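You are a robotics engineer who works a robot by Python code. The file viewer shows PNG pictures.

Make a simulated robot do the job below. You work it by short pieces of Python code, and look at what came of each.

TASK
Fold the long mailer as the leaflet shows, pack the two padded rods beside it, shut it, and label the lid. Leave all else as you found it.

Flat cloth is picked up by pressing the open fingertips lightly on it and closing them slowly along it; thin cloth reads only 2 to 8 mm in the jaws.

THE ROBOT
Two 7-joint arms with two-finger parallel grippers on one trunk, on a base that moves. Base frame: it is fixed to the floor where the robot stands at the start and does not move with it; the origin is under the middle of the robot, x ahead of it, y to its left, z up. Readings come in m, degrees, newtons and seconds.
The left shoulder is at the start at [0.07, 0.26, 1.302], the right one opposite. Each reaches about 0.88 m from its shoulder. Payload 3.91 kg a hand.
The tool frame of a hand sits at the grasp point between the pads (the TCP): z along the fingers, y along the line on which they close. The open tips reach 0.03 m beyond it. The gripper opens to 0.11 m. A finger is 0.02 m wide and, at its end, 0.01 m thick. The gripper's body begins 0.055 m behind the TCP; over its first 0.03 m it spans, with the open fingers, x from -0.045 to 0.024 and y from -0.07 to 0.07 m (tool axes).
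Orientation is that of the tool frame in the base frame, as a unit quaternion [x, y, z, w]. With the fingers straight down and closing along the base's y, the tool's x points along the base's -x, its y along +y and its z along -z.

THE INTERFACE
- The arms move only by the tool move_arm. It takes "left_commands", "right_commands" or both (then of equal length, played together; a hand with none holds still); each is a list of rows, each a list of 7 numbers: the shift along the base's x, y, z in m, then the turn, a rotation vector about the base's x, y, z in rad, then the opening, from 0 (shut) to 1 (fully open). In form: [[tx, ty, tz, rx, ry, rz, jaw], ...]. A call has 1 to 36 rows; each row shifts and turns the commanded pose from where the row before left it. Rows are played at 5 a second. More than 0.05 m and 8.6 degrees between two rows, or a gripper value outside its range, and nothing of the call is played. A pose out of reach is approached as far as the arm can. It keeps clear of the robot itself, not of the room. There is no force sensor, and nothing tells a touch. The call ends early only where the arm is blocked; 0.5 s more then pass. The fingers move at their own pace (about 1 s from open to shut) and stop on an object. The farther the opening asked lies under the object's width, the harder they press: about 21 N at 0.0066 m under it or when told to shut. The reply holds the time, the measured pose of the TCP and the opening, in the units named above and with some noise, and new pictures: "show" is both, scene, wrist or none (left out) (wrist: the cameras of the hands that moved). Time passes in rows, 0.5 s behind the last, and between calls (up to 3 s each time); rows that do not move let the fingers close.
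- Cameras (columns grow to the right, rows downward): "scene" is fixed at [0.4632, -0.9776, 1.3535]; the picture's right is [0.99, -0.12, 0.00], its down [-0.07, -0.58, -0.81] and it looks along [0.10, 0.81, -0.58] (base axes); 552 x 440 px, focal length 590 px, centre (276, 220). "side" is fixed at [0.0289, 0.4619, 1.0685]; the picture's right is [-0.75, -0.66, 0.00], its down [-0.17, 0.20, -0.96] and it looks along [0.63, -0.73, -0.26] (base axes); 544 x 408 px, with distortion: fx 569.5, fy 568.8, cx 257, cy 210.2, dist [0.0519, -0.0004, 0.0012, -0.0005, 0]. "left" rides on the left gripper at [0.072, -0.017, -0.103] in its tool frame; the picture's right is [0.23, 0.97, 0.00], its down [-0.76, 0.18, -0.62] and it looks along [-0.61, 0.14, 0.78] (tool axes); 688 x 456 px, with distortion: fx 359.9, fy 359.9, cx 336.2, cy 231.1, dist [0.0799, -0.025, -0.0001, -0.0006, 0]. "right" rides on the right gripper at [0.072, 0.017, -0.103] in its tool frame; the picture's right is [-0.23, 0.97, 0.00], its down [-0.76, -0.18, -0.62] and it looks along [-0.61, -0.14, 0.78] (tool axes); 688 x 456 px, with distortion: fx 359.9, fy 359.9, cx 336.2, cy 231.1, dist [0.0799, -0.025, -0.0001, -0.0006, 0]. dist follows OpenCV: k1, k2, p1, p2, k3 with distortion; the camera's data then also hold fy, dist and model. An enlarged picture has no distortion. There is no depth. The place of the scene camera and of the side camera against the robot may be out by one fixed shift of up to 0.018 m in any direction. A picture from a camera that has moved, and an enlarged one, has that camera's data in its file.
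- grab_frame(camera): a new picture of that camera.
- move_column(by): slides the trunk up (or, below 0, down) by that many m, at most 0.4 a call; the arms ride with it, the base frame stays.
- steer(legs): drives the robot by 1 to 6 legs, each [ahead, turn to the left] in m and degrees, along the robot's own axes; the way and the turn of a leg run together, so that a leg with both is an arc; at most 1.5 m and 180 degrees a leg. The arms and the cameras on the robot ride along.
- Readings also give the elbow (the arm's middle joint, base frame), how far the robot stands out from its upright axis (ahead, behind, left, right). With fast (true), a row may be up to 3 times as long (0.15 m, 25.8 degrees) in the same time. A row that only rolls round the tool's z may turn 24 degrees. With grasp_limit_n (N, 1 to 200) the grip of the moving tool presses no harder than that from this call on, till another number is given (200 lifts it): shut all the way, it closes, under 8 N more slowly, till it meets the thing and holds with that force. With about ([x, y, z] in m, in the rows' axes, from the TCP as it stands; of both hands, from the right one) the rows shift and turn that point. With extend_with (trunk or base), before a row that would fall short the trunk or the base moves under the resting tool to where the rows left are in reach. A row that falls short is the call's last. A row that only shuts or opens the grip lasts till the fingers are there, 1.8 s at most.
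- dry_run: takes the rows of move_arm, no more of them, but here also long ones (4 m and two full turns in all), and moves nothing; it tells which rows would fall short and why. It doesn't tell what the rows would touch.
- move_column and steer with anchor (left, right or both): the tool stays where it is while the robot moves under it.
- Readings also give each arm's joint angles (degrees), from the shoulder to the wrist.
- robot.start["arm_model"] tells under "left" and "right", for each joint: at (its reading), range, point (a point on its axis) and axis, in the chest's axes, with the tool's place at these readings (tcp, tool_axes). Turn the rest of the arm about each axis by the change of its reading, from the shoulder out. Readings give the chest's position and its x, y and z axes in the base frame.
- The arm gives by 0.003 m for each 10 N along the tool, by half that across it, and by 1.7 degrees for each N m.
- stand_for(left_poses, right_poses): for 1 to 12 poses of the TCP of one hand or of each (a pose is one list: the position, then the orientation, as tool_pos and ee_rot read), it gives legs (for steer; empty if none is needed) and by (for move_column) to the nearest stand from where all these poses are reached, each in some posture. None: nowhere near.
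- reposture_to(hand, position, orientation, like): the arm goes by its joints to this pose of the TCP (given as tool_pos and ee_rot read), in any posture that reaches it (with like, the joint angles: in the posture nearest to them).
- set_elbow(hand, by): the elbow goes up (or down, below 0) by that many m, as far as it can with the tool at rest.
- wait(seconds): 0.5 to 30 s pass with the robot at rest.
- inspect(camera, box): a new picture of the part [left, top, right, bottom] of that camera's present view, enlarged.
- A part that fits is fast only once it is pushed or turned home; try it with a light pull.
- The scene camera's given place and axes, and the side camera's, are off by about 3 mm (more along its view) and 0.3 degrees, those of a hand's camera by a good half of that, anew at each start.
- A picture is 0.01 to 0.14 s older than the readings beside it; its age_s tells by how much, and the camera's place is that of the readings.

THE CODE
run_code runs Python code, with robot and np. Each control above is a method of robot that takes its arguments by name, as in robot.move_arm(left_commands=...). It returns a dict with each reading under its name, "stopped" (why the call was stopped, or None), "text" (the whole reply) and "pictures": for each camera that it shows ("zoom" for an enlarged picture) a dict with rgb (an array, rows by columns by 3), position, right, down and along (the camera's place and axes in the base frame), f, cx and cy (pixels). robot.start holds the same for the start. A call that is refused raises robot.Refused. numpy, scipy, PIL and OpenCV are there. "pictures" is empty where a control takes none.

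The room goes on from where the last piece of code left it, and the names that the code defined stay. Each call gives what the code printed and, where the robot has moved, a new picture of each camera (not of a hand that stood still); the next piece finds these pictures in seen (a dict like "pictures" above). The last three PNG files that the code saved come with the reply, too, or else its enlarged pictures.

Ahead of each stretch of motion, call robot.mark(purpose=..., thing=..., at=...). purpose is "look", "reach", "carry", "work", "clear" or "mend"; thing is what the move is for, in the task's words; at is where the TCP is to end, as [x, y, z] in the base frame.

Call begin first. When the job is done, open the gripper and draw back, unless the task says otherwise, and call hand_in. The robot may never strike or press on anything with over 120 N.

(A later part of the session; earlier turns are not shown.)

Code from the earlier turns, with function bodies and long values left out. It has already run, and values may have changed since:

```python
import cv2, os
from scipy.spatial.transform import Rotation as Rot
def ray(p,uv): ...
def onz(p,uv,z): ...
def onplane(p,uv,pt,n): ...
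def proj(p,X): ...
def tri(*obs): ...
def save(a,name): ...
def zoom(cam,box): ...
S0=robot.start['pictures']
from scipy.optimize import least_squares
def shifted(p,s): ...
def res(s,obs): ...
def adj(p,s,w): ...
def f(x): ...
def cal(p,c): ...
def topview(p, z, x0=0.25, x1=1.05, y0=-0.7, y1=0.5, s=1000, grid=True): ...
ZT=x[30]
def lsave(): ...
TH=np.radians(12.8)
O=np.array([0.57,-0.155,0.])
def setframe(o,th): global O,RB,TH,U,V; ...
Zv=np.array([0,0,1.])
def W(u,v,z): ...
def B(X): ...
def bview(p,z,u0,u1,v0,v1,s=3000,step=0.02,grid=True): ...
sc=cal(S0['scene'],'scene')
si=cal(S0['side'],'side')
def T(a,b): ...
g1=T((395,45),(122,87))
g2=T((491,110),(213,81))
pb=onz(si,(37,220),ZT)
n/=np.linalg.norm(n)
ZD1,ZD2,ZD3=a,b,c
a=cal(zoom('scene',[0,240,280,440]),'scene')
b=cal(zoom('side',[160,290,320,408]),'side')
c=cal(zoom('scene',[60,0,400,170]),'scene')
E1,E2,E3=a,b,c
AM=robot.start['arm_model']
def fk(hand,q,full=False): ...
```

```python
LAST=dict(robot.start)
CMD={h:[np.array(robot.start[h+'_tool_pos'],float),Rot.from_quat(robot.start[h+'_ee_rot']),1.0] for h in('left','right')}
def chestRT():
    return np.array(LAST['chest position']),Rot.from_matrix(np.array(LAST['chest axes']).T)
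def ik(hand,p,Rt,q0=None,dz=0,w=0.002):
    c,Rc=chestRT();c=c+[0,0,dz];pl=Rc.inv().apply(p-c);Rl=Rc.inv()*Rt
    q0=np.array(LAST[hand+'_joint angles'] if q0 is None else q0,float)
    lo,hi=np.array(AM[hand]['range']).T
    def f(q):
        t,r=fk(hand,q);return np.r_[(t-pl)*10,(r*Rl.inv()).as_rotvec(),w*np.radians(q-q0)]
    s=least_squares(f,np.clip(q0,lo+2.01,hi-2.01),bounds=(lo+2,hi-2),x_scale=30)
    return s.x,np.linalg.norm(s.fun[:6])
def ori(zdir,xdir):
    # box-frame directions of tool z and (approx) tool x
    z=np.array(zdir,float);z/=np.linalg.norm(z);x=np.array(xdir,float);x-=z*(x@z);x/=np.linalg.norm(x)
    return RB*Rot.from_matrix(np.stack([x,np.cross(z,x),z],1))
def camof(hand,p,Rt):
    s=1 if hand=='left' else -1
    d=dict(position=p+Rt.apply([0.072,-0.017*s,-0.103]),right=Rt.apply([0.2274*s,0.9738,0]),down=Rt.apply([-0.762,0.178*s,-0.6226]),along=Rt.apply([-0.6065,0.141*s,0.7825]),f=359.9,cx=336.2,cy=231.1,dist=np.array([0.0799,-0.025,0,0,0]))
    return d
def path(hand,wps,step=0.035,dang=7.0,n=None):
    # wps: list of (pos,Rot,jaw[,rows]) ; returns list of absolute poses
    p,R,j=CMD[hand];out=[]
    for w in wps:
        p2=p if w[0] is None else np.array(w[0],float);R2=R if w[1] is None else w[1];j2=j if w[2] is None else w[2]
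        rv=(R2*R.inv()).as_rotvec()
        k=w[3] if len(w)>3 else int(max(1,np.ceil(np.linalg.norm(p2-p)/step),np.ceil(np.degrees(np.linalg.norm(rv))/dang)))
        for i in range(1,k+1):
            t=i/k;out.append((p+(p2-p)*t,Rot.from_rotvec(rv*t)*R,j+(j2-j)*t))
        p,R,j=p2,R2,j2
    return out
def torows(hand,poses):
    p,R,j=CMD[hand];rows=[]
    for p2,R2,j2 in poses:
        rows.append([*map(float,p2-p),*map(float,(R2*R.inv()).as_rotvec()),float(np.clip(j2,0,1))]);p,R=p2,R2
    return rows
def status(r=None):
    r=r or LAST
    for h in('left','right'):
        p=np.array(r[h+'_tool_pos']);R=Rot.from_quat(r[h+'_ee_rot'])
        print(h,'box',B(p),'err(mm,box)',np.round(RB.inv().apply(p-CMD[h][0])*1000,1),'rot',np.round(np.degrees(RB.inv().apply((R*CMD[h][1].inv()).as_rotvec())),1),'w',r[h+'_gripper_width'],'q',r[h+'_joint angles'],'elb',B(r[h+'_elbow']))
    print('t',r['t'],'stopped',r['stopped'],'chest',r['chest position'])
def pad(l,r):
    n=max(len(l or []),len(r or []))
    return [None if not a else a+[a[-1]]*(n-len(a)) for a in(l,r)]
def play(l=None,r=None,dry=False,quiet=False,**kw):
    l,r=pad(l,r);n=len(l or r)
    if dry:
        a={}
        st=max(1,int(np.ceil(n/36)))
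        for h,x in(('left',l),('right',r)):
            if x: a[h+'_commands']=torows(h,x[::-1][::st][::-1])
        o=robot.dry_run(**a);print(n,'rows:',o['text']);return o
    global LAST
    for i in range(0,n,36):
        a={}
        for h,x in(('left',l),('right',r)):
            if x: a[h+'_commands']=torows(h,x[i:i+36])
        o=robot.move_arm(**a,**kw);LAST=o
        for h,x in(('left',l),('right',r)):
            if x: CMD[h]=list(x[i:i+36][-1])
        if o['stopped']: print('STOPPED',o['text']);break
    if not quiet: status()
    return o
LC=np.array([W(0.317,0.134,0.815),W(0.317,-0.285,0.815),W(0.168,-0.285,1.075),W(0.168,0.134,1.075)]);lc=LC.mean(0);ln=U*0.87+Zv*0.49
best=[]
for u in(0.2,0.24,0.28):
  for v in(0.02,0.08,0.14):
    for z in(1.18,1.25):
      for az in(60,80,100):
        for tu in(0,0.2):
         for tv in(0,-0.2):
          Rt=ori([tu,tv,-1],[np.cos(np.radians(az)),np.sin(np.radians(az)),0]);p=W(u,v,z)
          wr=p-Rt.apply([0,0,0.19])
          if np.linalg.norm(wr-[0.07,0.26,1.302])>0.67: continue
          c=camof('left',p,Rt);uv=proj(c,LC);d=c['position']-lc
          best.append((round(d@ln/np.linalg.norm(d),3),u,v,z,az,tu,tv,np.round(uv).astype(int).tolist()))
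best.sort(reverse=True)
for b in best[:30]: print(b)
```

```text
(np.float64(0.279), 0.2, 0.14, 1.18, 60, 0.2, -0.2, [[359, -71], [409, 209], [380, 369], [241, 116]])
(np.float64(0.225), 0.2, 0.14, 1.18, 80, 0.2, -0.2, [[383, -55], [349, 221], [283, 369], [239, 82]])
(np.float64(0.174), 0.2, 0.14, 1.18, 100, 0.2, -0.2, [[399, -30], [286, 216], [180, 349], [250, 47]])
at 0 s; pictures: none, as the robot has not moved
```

```python
from scipy.optimize import minimize
def lookcost(q,hand,verbose=False):
    t,r,P=fk(hand,q,True);c,Rc=chestRT();p=c+Rc.apply(t);Rt=Rc*r;P=c+Rc.apply(P)
    cam=camof(hand,p,Rt);uv=proj(cam,LC);d=cam['position']-lc;D=np.linalg.norm(d)
    s=1 if hand=='left' else -1
    lim=(262+s*0.14*(uv[:,0]-336))
    pen=np.sum(np.maximum(0,uv[:,1]-lim+5)**2+np.maximum(0,8-uv[:,1])**2+np.maximum(0,np.abs(uv[:,0]-344)-320)**2)*1e-4
    pen+=100*max(0,1.15-p[2])**2*10+1000*max(0,np.linalg.norm(P[5]-P[1])-0.675)**2+1000*max(0,B(p)[0]-0.36)**2
    q0=np.array(LAST[hand+'_joint angles'])
    if verbose: print(hand,'cos',d@ln/D,'D',D,'pen',pen,'tcp',B(p),'z',RB.inv().apply(Rt.apply([0,0,1])),'x',RB.inv().apply(Rt.apply([1,0,0])),'cam',B(cam['position']),'q',np.round(q),np.round(uv).tolist());return p,Rt
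    return -(d@ln/D)/D*0.5+pen+0.004*np.sum(np.radians(q-q0)**2)
rng=np.random.default_rng(0)
for hand in('left','right'):
    rs=[]
    rg=np.array(AM[hand]['range'])+[4,-4]
    for k in range(5):
        az=rng.uniform(-30,110) if hand=='left' else rng.uniform(-100,30)
        q0,_=ik(hand,W(0.15,0.15 if hand=='left' else -0.1,1.25),ori([0.2,0,-1],[np.cos(np.radians(az)),np.sin(np.radians(az)),0]))
        s=minimize(lookcost,np.clip(q0,rg[:,0],rg[:,1]),args=(hand,),bounds=rg,method='L-BFGS-B',options=dict(maxiter=60));rs.append((s.fun,s.x))
    rs.sort(key=lambda a:a[0])
    for f_,q in rs[:3]: print(round(f_,3),end=' ');lookcost(q,hand,True)
```

```text
-0.548 left cos 0.47175994204725485 D 0.4019886889139072 pen 0.004991668316881597 tcp [0.2201 0.0948 1.1759] z [ 0.2214 -0.3834 -0.8966] x [ 0.9407 -0.1586  0.3   ] cam [0.2694 0.1384 1.2843] q [  85.  -16.    6.   18.  -37.  -79. -128.] [[158.0, 6.0], [487.0, 7.0], [665.0, 154.0], [216.0, 246.0]]
-0.547 left cos 0.4734672649824254 D 0.40212629842008574 pen 0.006964168548263417 tcp [0.2214 0.0967 1.1748] z [ 0.2184 -0.3874 -0.8957] x [ 0.9412 -0.1589  0.2983] cam [0.271  0.1406 1.2829] q [  90.  -15.    3.    9.  -38.  -72. -127.] [[158.0, 6.0], [487.0, 7.0], [665.0, 154.0], [220.0, 248.0]]
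-0.534 left cos 0.48999274888361855 D 0.42976368065550086 pen 0.004071944747072925 tcp [0.2451 0.1502 1.1676] z [ 0.1593 -0.4423 -0.8826] x [ 0.9569 -0.1508  0.2483] cam [0.3018 0.1999 1.2696] q [ 81. -19.  17.  28.  25. -89. 168.] [[193.0, 8.0], [498.0, 6.0], [664.0, 156.0], [299.0, 257.0]]
-0.711 right cos 0.5265145399587571 D 0.3474545475920544 pen 0.006200617534379723 tcp [ 0.2248 -0.0265  1.1652] z [ 0.3228 -0.2053 -0.9239] x [0.9344 0.2246 0.2765] cam [ 0.2614 -0.0054  1.2848] q [ 78. -10. -15.  34.   3. -93. 168.] [[117.0, 57.0], [479.0, 42.0], [668.0, 211.0], [20.0, 303.0]]
-0.711 right cos 0.5270356844120068 D 0.34761436519895506 pen 0.006548179457695045 tcp [ 0.2249 -0.027   1.1655] z [ 0.3227 -0.2042 -0.9242] x [0.9346 0.2231 0.277 ] cam [ 0.2615 -0.0061  1.2851] q [ 78. -10. -15.  34.   3. -93. 167.] [[118.0, 58.0], [479.0, 42.0], [668.0, 211.0], [20.0, 303.0]]
-0.7 right cos 0.5259660167736222 D 0.34900451935876176 pen 0.0032977989974655405 tcp [ 0.2245 -0.0291  1.1673] z [ 0.3246 -0.2004 -0.9244] x [0.9354 0.2129 0.2824] cam [ 0.2608 -0.0094  1.2872] q [ 84. -14. -12.  21.  35. -85. 139.] [[119.0, 61.0], [479.0, 40.0], [668.0, 208.0], [22.0, 303.0]]
at 0 s; pictures: none, as the robot has not moved
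```

```python
def azori(az,tu=0,tv=0): return ori([tu,tv,-1],[np.cos(np.radians(az)),np.sin(np.radians(az)),0])
def spline(hand,wps,n,ease=True):
    # smooth path through waypoints (pos,Rot,jaw), n rows
    from scipy.interpolate import PchipInterpolator
    from scipy.spatial.transform import Slerp
    P=[CMD[hand][0]];Rs=[CMD[hand][1]];J=[CMD[hand][2]]
    for w in wps:
        P.append(P[-1] if w[0] is None else np.array(w[0],float));Rs.append(Rs[-1] if w[1] is None else w[1]);J.append(J[-1] if w[2] is None else w[2])
    d=[max(np.linalg.norm(P[i+1]-P[i])/0.04,np.degrees((Rs[i+1]*Rs[i].inv()).magnitude())/7.8,0.3) for i in range(len(P)-1)]
    s=np.r_[0,np.cumsum(d)]
    fp=PchipInterpolator(s,np.array(P));fr=Slerp(s,Rot.concatenate(Rs))
    n=max(n or 0,int(np.ceil(s[-1])))
    while True:
        t=np.linspace(0,s[-1],n+1);pp=fp(t)
        if np.linalg.norm(np.diff(pp,axis=0),axis=1).max()<0.047: break
        n+=1
    return [(fp(x),fr(min(x,s[-1])),float(np.interp(x,s,J))) for x in t[1:]]
pL=W(0.218,0.10,1.178);RL=ori([0.22,-0.38,-0.897],[0.94,-0.10,0.27])
c=camof('left',pL,RL);print(proj(c,LC))
wp=[(W(0.11,0.165,1.10),azori(125),1),(W(0.16,0.14,1.165),azori(60,0.1,-0.15),1),(pL,RL,1)]
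ps=spline('left',wp,0)
play(ps,dry=True)
```

```text
[[162.0652 -10.6015]
 [487.4226  16.7569]
 [649.278  169.7139]
 [215.9874 233.9885]]
23 rows: left hand would fall short: row 1, 2, 3, 4, 5, 6, 7, 8, 9, 10, 11, 12, 13, 14, 15, 16, 17, 18, 19, 20, 21, 22, 23 (row 1: the arm would meet the robot's body; short by 0.022 m and 8.0 degrees; another posture of the arm reaches the last pose; with extend_with the robot looks for a place from which the rows are in reach)
at 0 s; pictures: scene, side
```

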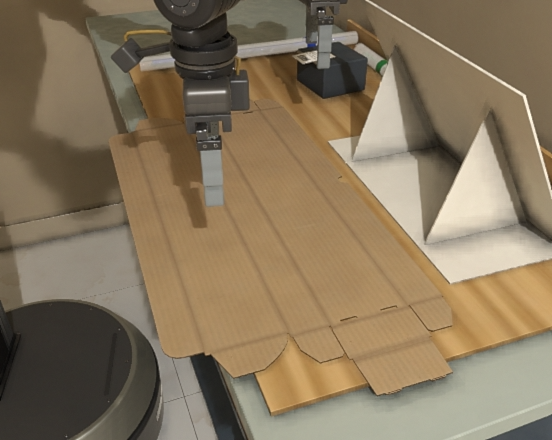

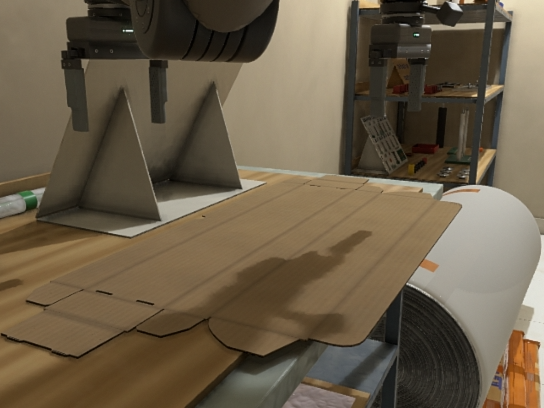

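```python
def dr(hand,rows):
    return robot.dry_run(**{hand+'_commands':rows})['text']
for nm,row in dict(up=[0,0,0.03,0,0,0,1],rotm=[0,0,0,0,0,-0.13,1],rotp=[0,0,0,0,0,0.13,1],left=[0,0.02,0,0,0,0,1],back=[-0.02,0,0,0,0,0,1],down=[0,0,-0.02,0,0,0,1],tilt=[0,0,0,0,-0.1,0,1],uptilt=[0.01,0,0.03,0,-0.1,0,1]).items():
    print(nm,dr('left',[row]*5))
print(robot.dry_run(left_commands=[[0,0,0.03,0,0,0,1]]).keys())
```

```text
up left hand would fall short: row 2, 3, 4, 5 (row 2: joint 6 at its end (1 is at the shoulder); short by 0.031 m and 0.0 degrees; another posture of the arm reaches the last pose; with extend_with the robot looks for a place from which the rows are in reach)
rotm left hand would fall short: row 2, 3, 4, 5 (row 2: the arm would meet the robot's body; short by 0.0 m and 4.0 degrees; another posture of the arm reaches the last pose; with extend_with the robot looks for a place from which the rows are in reach)
rotp every row is in reach
left left hand would fall short: row 3, 4, 5 (row 3: the arm would meet the robot's body; short by 0.012 m and 0.0 degrees; another posture of the arm reaches the last pose; with extend_with the robot looks for a place from which the rows are in reach)
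back left hand would fall short: row 2, 3, 4, 5 (row 2: joint 6 at its end (1 is at the shoulder); short by 0.021 m and 0.0 degrees; another posture of the arm reaches the last pose; with extend_with the robot looks for a place from which the rows are in reach)
down every row is in reach
tilt every row is in reach
uptilt every row is in reach
dict_keys(['stopped', 'text', 'every row is in reach', 'pictures'])
at 0 s; pictures: scene, side
```

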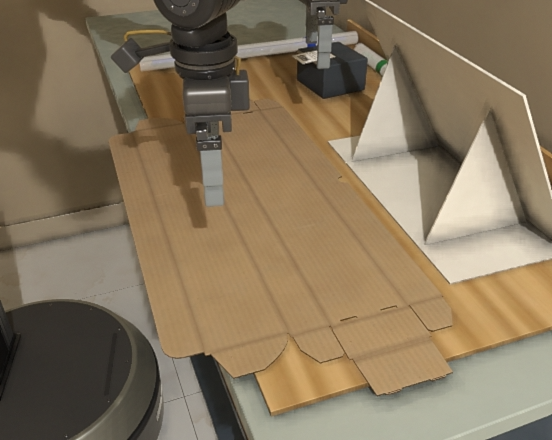

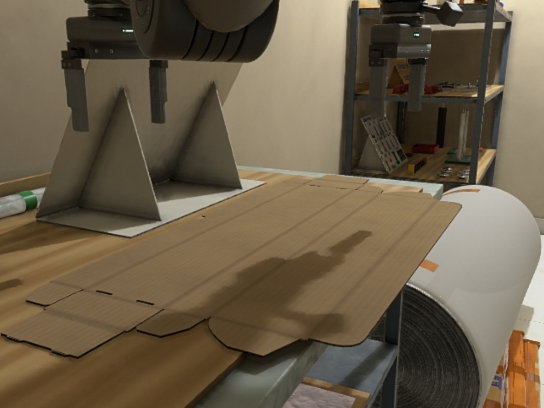

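```python
def sols(hand,p,Rt,dz=0,n=14,seed=0):
    rng=np.random.default_rng(seed);lo,hi=np.array(AM[hand]['range']).T;out=[]
    for k in range(n):
        q,e=ik(hand,p,Rt,rng.uniform(lo+5,hi-5),dz,w=0.0003)
        if e<2e-3:
            P=fk(hand,q,True)[2];c,Rc=chestRT();out.append((q,B(c+[0,0,dz]+Rc.apply(P[3])),np.min(np.minimum(q-lo,hi-q))))
    out.sort(key=lambda a:a[1][2]);return out
for nm,(p,Rt) in dict(look=(pL,RL),front=(W(0.08,0.22,0.845),azori(90)),end=(W(0,0.33,0.86),azori(0)),end2=(W(0,0.33,0.86),azori(180))).items():
    print(nm)
    for q,e,m in sols('left',p,Rt): print('  ',np.round(q),e,round(m))
```

```text
look
   [  78.  -19.   10.   33.  -24.  -90. -139.] [-0.0737  0.3253  1.2594] 4
   [  92.  -14.    0.    4.  -42.  -69. -119.] [-0.0604  0.35    1.3481] 2
   [ 104.  -16. -139.   20.  -41.   53.  -17.] [-0.0809  0.3194  1.3664] 7
   [ 105.  -16. -139.   22.  -39.   52.  -16.] [-0.0794  0.3235  1.3709] 7
   [ 105.  -15. -140.   24.  -38.   51.  -14.] [-0.0779  0.3275  1.3755] 7
   [ 106.  -15. -140.   25.  -37.   51.  -14.] [-0.0777  0.3281  1.3762] 7
   [ 106.  -15. -140.   25.  -37.   51.  -13.] [-0.0776  0.3283  1.3764] 7
   [ 108.  -13. -145.   32.  -27.   50.   -3.] [-0.0745  0.3406  1.3918] 2
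   [ 108.  -13. -145.   32.  -27.   50.   -3.] [-0.0745  0.3406  1.3918] 2
   [ 108.  -13. -145.   32.  -27.   50.   -3.] [-0.0745  0.3406  1.3918] 2
front
   [ 36. -12. -19.  61.  12. -99. -67.] [-0.1831  0.3832  1.0197] 11
   [ 36. -12. -10.  60. -22. -98. -40.] [-0.177   0.3873  1.0225] 11
   [ 37. -12. -10.  60. -24. -98. -39.] [-0.1761  0.3873  1.0232] 11
   [ 60.  -4. -49.  31. -80. -50.  31.] [-0.0782  0.3995  1.1345] 4
   [ 63.  -3. -61.  32. -80. -39.  37.] [-0.0726  0.3973  1.1473] 4
   [ 66.  -3. -72.  33. -79. -28.  42.] [-0.0681  0.3956  1.1584] 5
   [  87.   -8. -145.   56.  -39.   24.   90.] [-0.0517  0.3682  1.2573] 2
end
   [ 67.  22. -88.  87. -82. -21. -14.] [-0.045   0.5556  1.1638] 2
   [ 67.  22. -88.  87. -82. -21. -14.] [-0.045   0.5556  1.1638] 2
   [ 67.  22. -88.  87. -82. -21. -14.] [-0.045   0.5556  1.1638] 2
   [ 67.  22. -88.  87. -82. -21. -14.] [-0.045   0.5556  1.1638] 2
   [ 71.  22. -94.  88. -78. -17. -12.] [-0.0386  0.5536  1.1805] 6
end2
   [ 67.  22. -88.  87. -82. -21. 166.] [-0.045   0.5557  1.1638] 2
   [ 67.  22. -88.  87. -82. -21. 166.] [-0.045   0.5557  1.1638] 2
at 0 s; pictures: none, as the robot has not moved
```

```python
def handpts(hand,p,Rt,w=0.11):
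    s=1 if hand=='left' else -1
    pts=[]
    for z in np.linspace(-0.055,0.03,4):
        for y in(w/2,w/2+0.012,-w/2,-w/2-0.012):
            for x in(-0.01,0.01): pts.append([x,y,z])
    for z in(-0.055,-0.085,-0.12):
        for y in np.linspace(-0.07,0.07,5):
            for x in(-0.045,0.024): pts.append([x,y,z])
    for a in np.linspace(0,2*np.pi,8,endpoint=False):
        for z in(-0.14,-0.19,-0.23): pts.append([0.048*np.cos(a),0.048*np.sin(a),z])
    for d in np.array([[1,0,0],[0,1,0],[0,-1,0],[0,0,1],[0,0,-1],[.7,0,.7],[.7,0,-.7]])*0.028: pts.append(np.array([0.08,-0.019*s,-0.112])+d)
    return p+Rt.apply(np.array(pts))
SF=(O.copy(),U.copy(),V.copy())
def standpts():
    o,u_,v_=SF;L=[]
    for t in np.linspace(0,1,31):
        for v in np.linspace(-0.285,0.134,43): L.append(o+u_*(0.317-0.149*t)+v_*v+Zv*(0.811+0.265*t))
    for v in(0.052,-0.202):
        for t in np.linspace(0,1,21): L.append(o+u_*(0.14+0.062*t)+v_*v+Zv*(0.811+0.203*t))
    return np.array(L)
from scipy.spatial import cKDTree
STAND=cKDTree(standpts())
def clr(hand,p,Rt,w=0.11): return STAND.query(handpts(hand,p,Rt,w))[0].min()
def fkw(hand,q):
    t,r,P=fk(hand,q,True);c,Rc=chestRT();return c+Rc.apply(t),Rc*r,c+Rc.apply(P)
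q0=np.array(LAST['left_joint angles']);q1,e=ik('left',pL,RL,[105,-15,-135,24,-42,50,-16]);print(q1,e)
for t in np.linspace(0,1,13):
    p,Rt,P=fkw('left',q0+(q1-q0)*t);print(round(t,2),B(p),RB.inv().apply(Rt.apply([0,0,1])),round(clr('left',p,Rt),3),'maxu',round(max(B(x)[0] for x in handpts('left',p,Rt)),3))
```

```text
[ 104.786   -15.6286 -139.4152   22.1566  -39.3702   51.9362  -15.7857] 2.7507605571856636e-06
0.0 [0.1126 0.158  1.0028] [ 0.001  -0.0009 -1.    ] 0.022 maxu 0.172
0.08 [0.1528 0.1143 1.0348] [ 0.317  -0.0043 -0.9484] 0.021 maxu 0.203
0.17 [0.1804 0.066  1.0711] [ 0.5687 -0.0749 -0.8192] 0.016 maxu 0.241
0.25 [0.1934 0.0167 1.1047] [ 0.7266 -0.1987 -0.6577] 0.003 maxu 0.26
0.33 [ 0.1937 -0.0289  1.1294] [ 0.785  -0.3515 -0.5101] 0.004 maxu 0.259
0.42 [ 0.186  -0.0651  1.1416] [ 0.7587 -0.5045 -0.4123] 0.002 maxu 0.248
0.5 [ 0.1763 -0.0874  1.1416] [ 0.6757 -0.6304 -0.3822] 0.005 maxu 0.23
0.58 [ 0.1701 -0.0925  1.1331] [ 0.5677 -0.7087 -0.4188] 0.002 maxu 0.212
0.67 [ 0.1709 -0.0794  1.1224] [ 0.4613 -0.729  -0.5057] 0.005 maxu 0.214
0.75 [ 0.1791 -0.0495  1.1167] [ 0.3723 -0.6923 -0.6182] 0.004 maxu 0.238
0.83 [ 0.1926 -0.0062  1.1219] [ 0.3056 -0.6094 -0.7316] 0.019 maxu 0.263
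0.92 [0.2072 0.0454 1.1421] [ 0.2573 -0.4984 -0.8279] 0.047 maxu 0.284
1.0 [0.218 0.1   1.178] [ 0.2203 -0.3805 -0.8982] 0.079 maxu 0.3
at 0 s; pictures: none, as the robot has not moved
```

```python
wp=[(W(0.105,0.17,1.075),azori(165,0.35,-0.1),1),(W(0.15,0.15,1.16),azori(90,0.42,-0.3),1),(pL,RL,1)]
ps=spline('left',wp,0)
play(ps,dry=True)
print([round(clr('left',p,R),3) for p,R,j in ps])
```

```text
25 rows: left hand would fall short: row 4, 5, 6, 7, 8, 9, 10, 11, 12, 13, 14, 15, 16, 17, 18, 19, 20, 21, 22, 23, 24, 25 (row 4: the arm would meet the robot's body; short by 0.013 m and 7.0 degrees; another posture of the arm reaches the last pose; with extend_with the robot looks for a place from which the rows are in reach)
[np.float64(0.037), np.float64(0.067), np.float64(0.064), np.float64(0.067), np.float64(0.069), np.float64(0.069), np.float64(0.067), np.float64(0.068), np.float64(0.072), np.float64(0.076), np.float64(0.074), np.float64(0.071), np.float64(0.067), np.float64(0.063), np.float64(0.059), np.float64(0.056), np.float64(0.053), np.float64(0.051), np.float64(0.049), np.float64(0.048), np.float64(0.05), np.float64(0.054), np.float64(0.061), np.float64(0.069), np.float64(0.079)]
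at 0 s; pictures: scene, side
```

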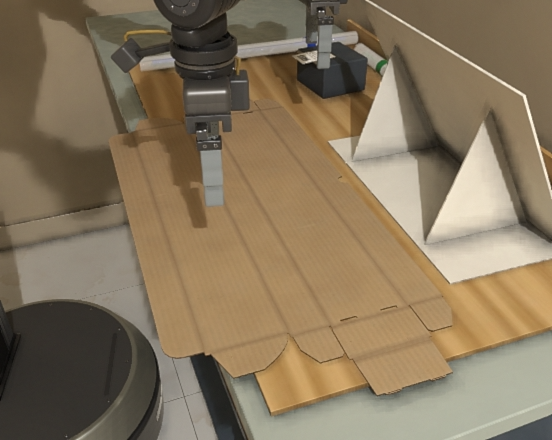

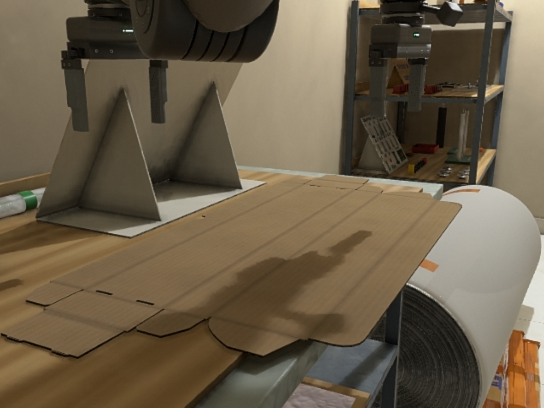

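```python
def jpath(hand,ps,every=3,dz=0,q=None):
    q=np.array(LAST[hand+'_joint angles'],float) if q is None else np.array(q,float)
    for i,(p,R,j) in enumerate(ps):
        q,e=ik(hand,p,R,q,dz)
        if i%every==0 or i==len(ps)-1:
            P=fkw(hand,q)[2];print(i+1,np.round(q),round(e,3),'elb',np.round(B(P[3]+[0,0,dz]),2),'stand',round(clr(hand,p,R,j*0.11),3))
    return q
V1=[(W(0.105,0.17,1.075),azori(165,0.7,-0.2),1),(W(0.16,0.14,1.16),azori(90,0.7,-0.35),1),(pL,RL,1)]
V2=[(W(0.105,0.17,1.075),azori(195,0.35,-0.1),1),(W(0.15,0.15,1.17),azori(270,0.4,-0.3),1),(pL,RL,1)]
for wp in(V1,V2):
    ps=spline('left',wp,0);play(ps,dry=True);jpath('left',ps)
```

```text
27 rows: left hand would fall short: row 9, 10, 11, 12, 13, 14, 15, 16, 17, 18, 19, 20, 21, 22, 23, 24, 25, 26, 27 (row 9: the arm would meet the robot's body; short by 0.004 m and 3.0 degrees; another posture of the arm reaches the last pose; with extend_with the robot looks for a place from which the rows are in reach)
1 [  48.  -16.  -20.   69.    5. -112.   20.] 0.0 elb [-0.14  0.35  1.08] stand 0.03
4 [  43.   -8.  -31.   91.    4. -106.   27.] 0.0 elb [-0.15  0.39  1.05] stand 0.062
7 [  44.   -8.  -30.   95.   -2. -104.   14.] 0.0 elb [-0.14  0.4   1.05] stand 0.061
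10 [  47.  -12.  -22.   92.  -11. -103.   -6.] 0.0 elb [-0.14  0.37  1.07] stand 0.061
13 [  51.  -15.  -15.   86.  -20. -101.  -26.] 0.0 elb [-0.13  0.35  1.09] stand 0.053
16 [ 54. -18.  -7.  80. -30. -99. -45.] 0.0 elb [-0.12  0.34  1.12] stand 0.042
19 [ 59. -20.   3.  71. -40. -97. -64.] 0.0 elb [-0.11  0.32  1.15] stand 0.038
22 [ 66. -20.  10.  57. -49. -95. -81.] 0.0 elb [-0.09  0.32  1.19] stand 0.04
25 [ 76. -17.  10.  38. -50. -88. -99.] 0.0 elb [-0.07  0.34  1.25] stand 0.06
27 [  84.  -15.    7.   21.  -40.  -81. -122.] 0.0 elb [-0.06  0.34  1.3 ] stand 0.079
25 rows: left hand would fall short: row 8 (row 8: joint 6 at its end (1 is at the shoulder); short by 0.015 m and 8.0 degrees; another posture of the arm reaches the last pose; with extend_with the robot looks for a place from which the rows are in reach)
1 [  49.  -17.  -15.   66.    0. -113.   29.] 0.012 elb [-0.14  0.34  1.09] stand 0.022
4 [  46.  -14.  -21.   83.    0. -113.   51.] 0.021 elb [-0.14  0.36  1.07] stand 0.039
7 [  48.  -15.  -19.   87.    0. -113.   72.] 0.06 elb [-0.14  0.35  1.08] stand 0.025
10 [  52.  -17.  -14.   84.    0. -113.   92.] 0.051 elb [-0.13  0.34  1.11] stand 0.062
13 [  57.  -18.  -12.   78.    3. -112.  112.] 0.0 elb [-0.12  0.33  1.13] stand 0.078
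16 [  61.  -18.  -12.   71.   13. -109.  127.] 0.0 elb [-0.11  0.33  1.15] stand 0.072
19 [  66.  -20.  -10.   61.   22. -106.  141.] 0.0 elb [-0.1   0.31  1.19] stand 0.072
22 [  69.  -21.   -5.   53.   13. -100.  170.] 0.075 elb [-0.09  0.31  1.21] stand 0.079
25 [ 69. -21. -12.  53.  35. -96. 170.] 0.349 elb [-0.1   0.31  1.21] stand 0.079
at 0 s; pictures: scene, side
```

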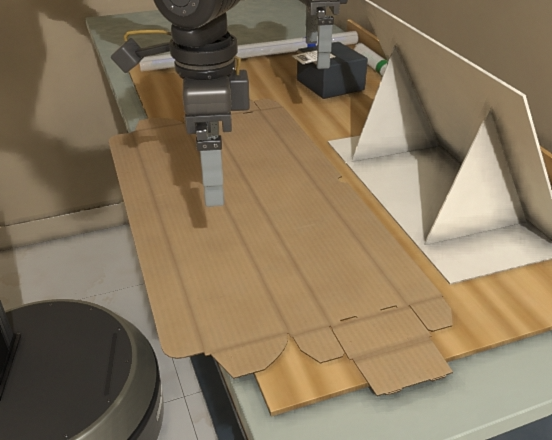

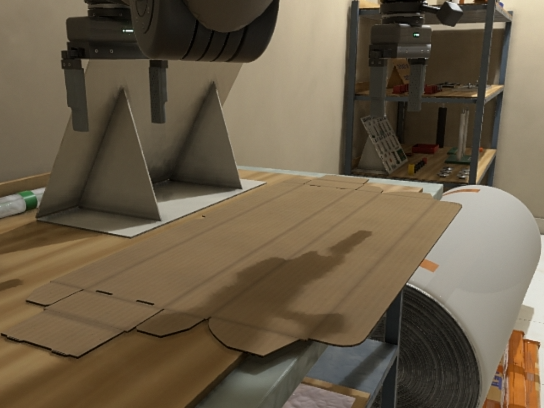

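```python
pR=W(0.222,-0.035,1.17);RR=ori([0.33,-0.17,-0.93],[0.934,0.2,0.28])
print(proj(camof('right',pR,RR),LC))
wp=[(W(-0.03,-0.14,1.11),azori(235,0.3,-0.1),1),(W(0.12,-0.08,1.165),azori(305,0.35,-0.15),1),(pR,RR,1)]
ps=spline('right',wp,0);play(r=ps,dry=True);jpath('right',ps)
```

```text
[[127.747   60.8322]
 [485.5183  38.7955]
 [673.8181 208.4429]
 [ 23.8857 293.6787]]
27 rows: right hand would fall short: row 26, 27 (row 26: joint 3 at its end (1 is at the shoulder); short by 0.012 m and 8.0 degrees; another posture of the arm reaches the last pose; with extend_with the robot looks for a place from which the rows are in reach)
1 [  95.   52. -102.  114.  -82.   -2.  144.] 0.0 elb [-0.33 -0.32  1.32] stand 0.264
4 [ 102.   48. -104.  112.  -82.   -3.  125.] 0.0 elb [-0.3  -0.3   1.35] stand 0.223
7 [ 105.   44. -104.  109.  -81.   -4.  103.] 0.0 elb [-0.29 -0.28  1.37] stand 0.177
10 [ 107.   39. -104.  103.  -78.   -4.   79.] 0.0 elb [-0.27 -0.27  1.39] stand 0.122
13 [ 110.   31. -106.   90.  -77.   -1.   52.] 0.0 elb [-0.23 -0.22  1.41] stand 0.082
16 [ 111.   21. -111.   76.  -74.    4.   25.] 0.0 elb [-0.2  -0.17  1.42] stand 0.071
19 [ 112.   12. -118.   62.  -69.   11.   -1.] 0.0 elb [-0.18 -0.12  1.43] stand 0.068
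22 [ 111.    2. -129.   46.  -64.   24.  -26.] 0.0 elb [-0.16 -0.05  1.42] stand 0.064
25 [ 105.  -10. -145.   22.  -60.   41.  -52.] 0.012 elb [-0.14  0.01  1.37] stand 0.068
27 [ 104.  -11. -145.   21.  -56.   40.  -65.] 0.078 elb [-0.14  0.02  1.37] stand 0.066
at 0 s; pictures: scene, side
```

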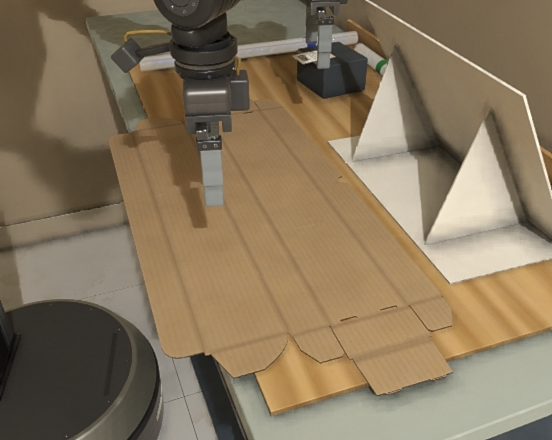

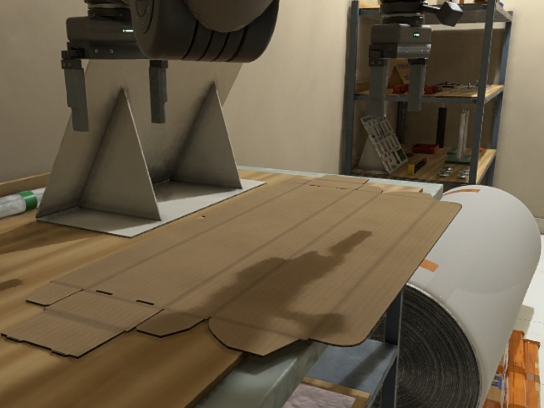

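```python
pR=W(0.218,-0.06,1.18);RR=ori([0.39,-0.15,-0.91],[0.934,0.08,0.35])
print(proj(camof('right',pR,RR),LC))
wp=[(W(-0.03,-0.14,1.11),azori(235,0.3,-0.1),1),(W(0.12,-0.09,1.17),azori(305,0.38,-0.15),1),(pR,RR,1)]
ps=spline('right',wp,0);o=play(r=ps,dry=True)
if o['every row is in reach']:
    robot.mark(purpose='look',thing='leaflet',at=list(map(float,pR)))
    play(r=ps)
```

```text
[[139.7475 107.232 ]
 [474.369   41.9661]
 [673.0244 184.6869]
 [ 34.3498 318.8495]]
26 rows: every row is in reach
at 0 s; pictures: scene, side
```

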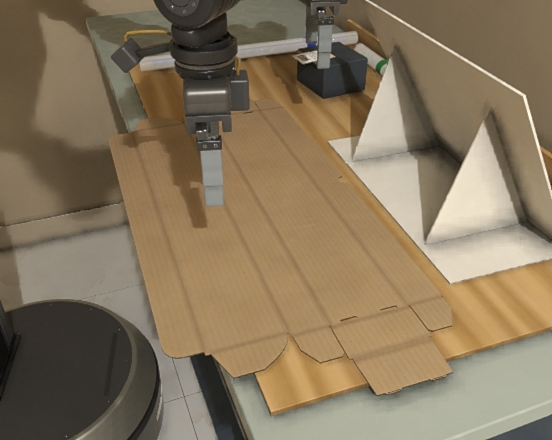

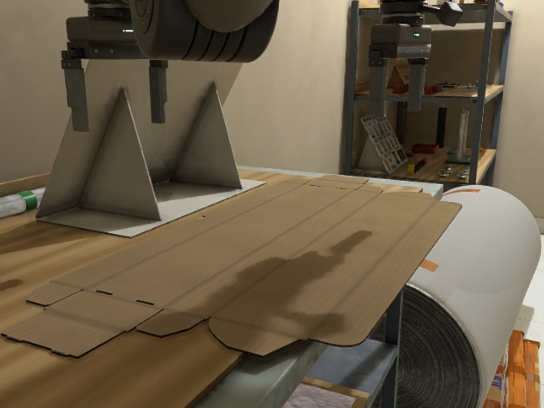

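```python
def ok(l=None,r=None): return 'every row is in reach' in play(l,r,dry=True)['text']
def mark(purpose,thing,at): robot.mark(purpose=purpose,thing=thing,at=[float(x) for x in at])
mark('look','leaflet',pR)
play(r=ps)
```

```text
left box [0.1124 0.1581 1.0022] err(mm,box) [ 0.1 -0.4  0. ] rot [0. 0. 0.] w 0.1103 q [52.4, -17.9, -15.8, 57.2, 5.4, -111.8, 18.6] elb [-0.1285  0.3336  1.106 ]
right box [ 0.2171 -0.0594  1.1806] err(mm,box) [-0.9  0.6  0.6] rot [ 0.2 -0.3 -0.1] w 0.11 q [105.5, -8.6, -146.8, 22.2, -54.8, 41.9, -57.1] elb [-0.1401  0.004   1.3744]
t 5.9 stopped None chest [0.0009, -0.0001, 1.3006]
at 6 s; pictures: scene, right, side
```

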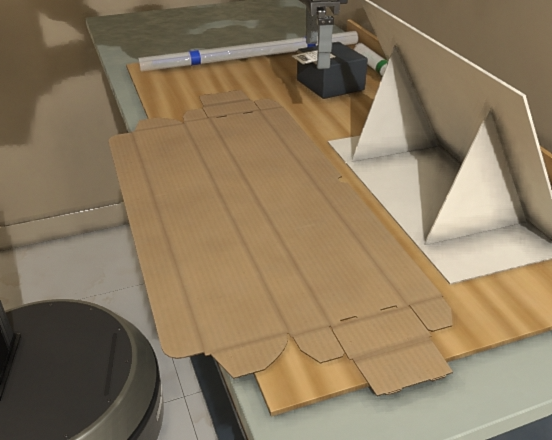

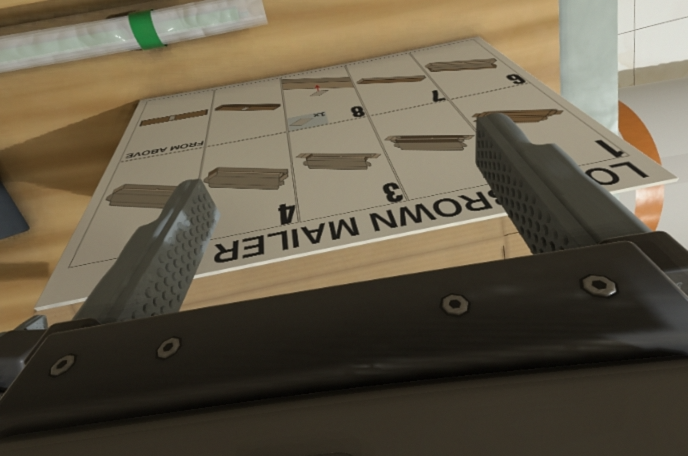

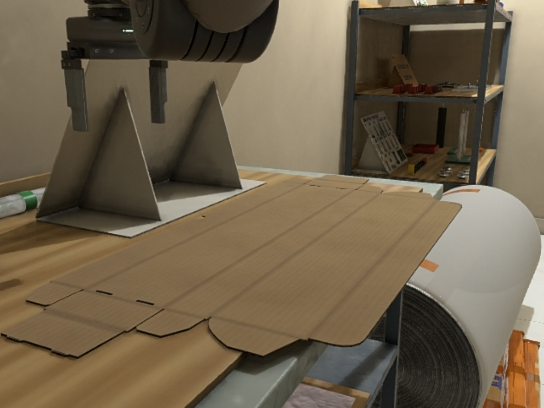

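```python
LK=seen['right']
tiles=[]
for x0 in range(60,600,100):
    for y0 in(30,95,160):
        tiles.append(zoom('right',[x0,y0,x0+120,y0+80]))
def rect(tiles,a0,a1,b0,b1,s):
    # a: 0..0.42 left to right as read, b: 0..0.304 top to bottom
    A,Bb=np.meshgrid(np.arange(a0,a1,1/s),np.arange(b0,b1,1/s))
    tl=LC[2]+ln*0.003;ex=(LC[3]-LC[2]);ex/=np.linalg.norm(ex);ey=LC[1]-LC[2];ey/=np.linalg.norm(ey)
    Pn=tl+A.reshape(-1,1)*ex+Bb.reshape(-1,1)*ey
    out=None
    for p in [LK]+tiles:
        uv=proj(p,Pn).reshape(*A.shape,2).astype(np.float32)
        im=cv2.remap(np.ascontiguousarray(p['rgb']),uv[...,0],uv[...,1],cv2.INTER_CUBIC)
        m=(uv[...,0]>6)&(uv[...,0]<p['rgb'].shape[1]-7)&(uv[...,1]>6)&(uv[...,1]<p['rgb'].shape[0]-7)
        if out is None: out=im
        else: out[m]=im[m]
    return out
save(rect(tiles,-0.01,0.43,-0.01,0.31,3000),'t1.png')
save(rect(tiles,0.0,0.26,0.04,0.17,5500),'t2.png')
save(rect(tiles,0.17,0.43,0.04,0.17,5500),'t3.png')
```

```text
at 6 s; pictures: t1.png, t2.png, t3.png
```

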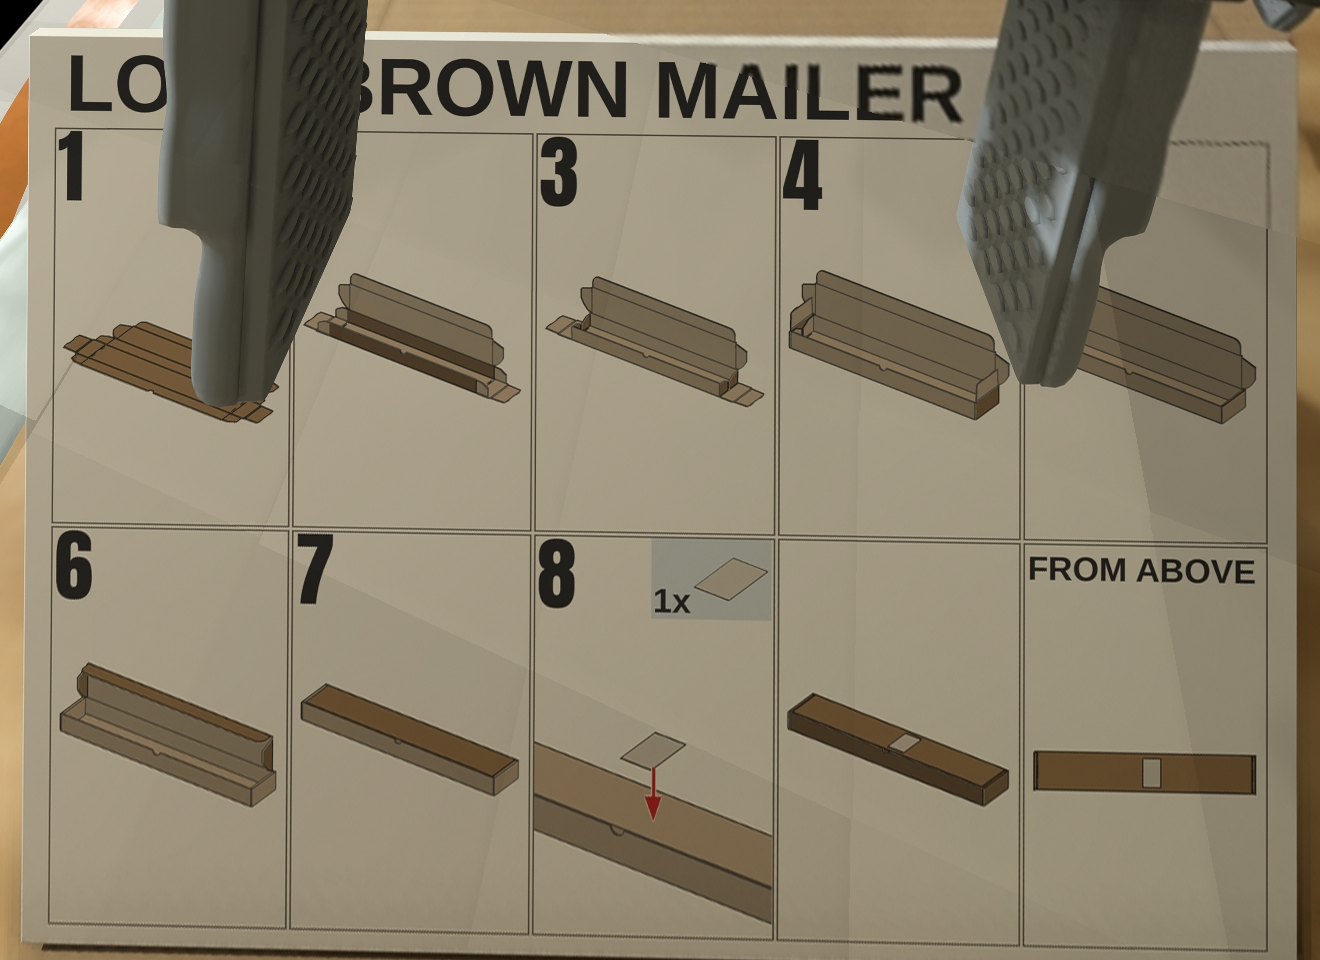

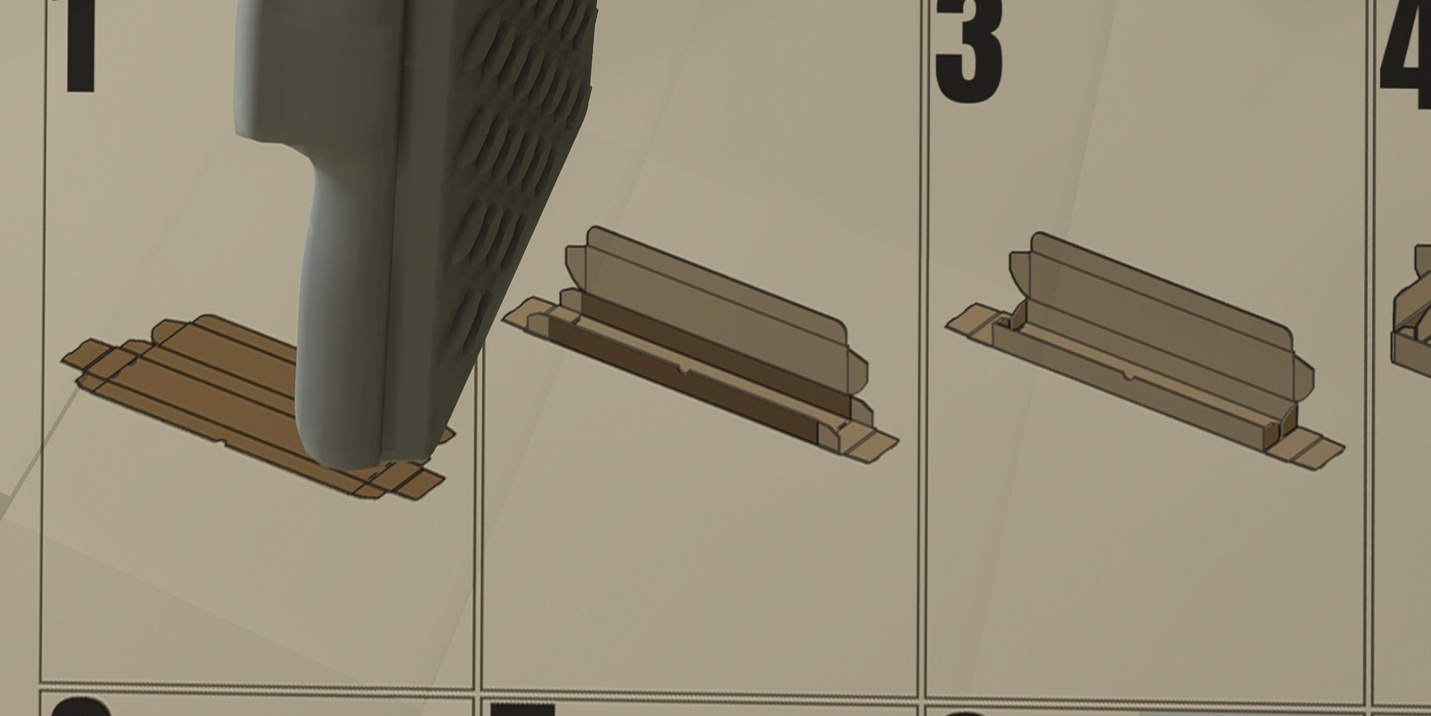

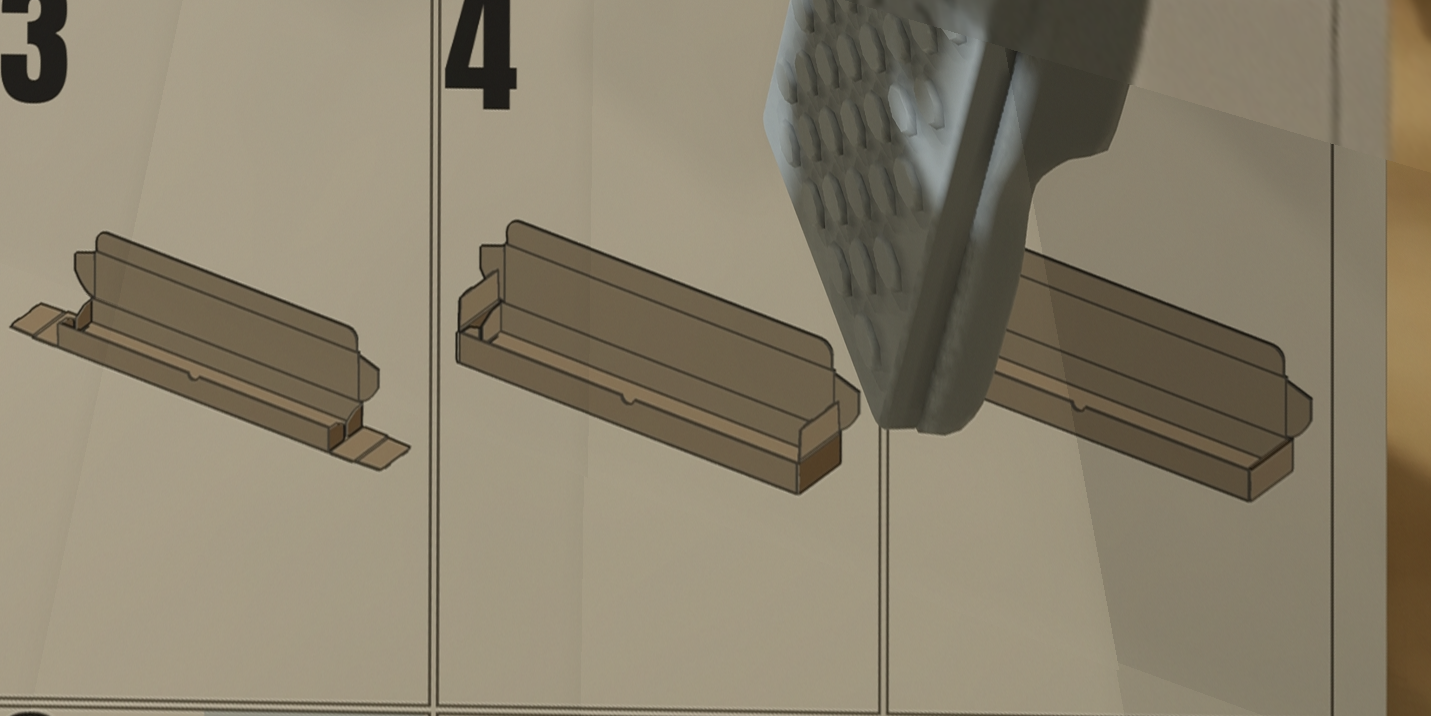

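```python
save(rect(tiles,0.0,0.26,0.17,0.31,5500),'t1.png')
save(rect(tiles,0.24,0.43,0.2,0.29,7500),'t2.png')
g=zoom('right',[0,0,280,186]);GR=g
save(g['rgb'],'t3.png')
SC1=cal(seen['scene'],'scene');SI1=cal(seen['side'],'side')
print([B(onz(LK,uv,0.825)) for uv in [(146,30),(265,10),(0,56)]])
```

```text
[array([0.3921, 0.0984, 0.825 ]), array([ 0.3912, -0.037 ,  0.825 ]), array([0.39  , 0.2568, 0.825 ])]
at 6 s; pictures: t1.png, t2.png, t3.png
```

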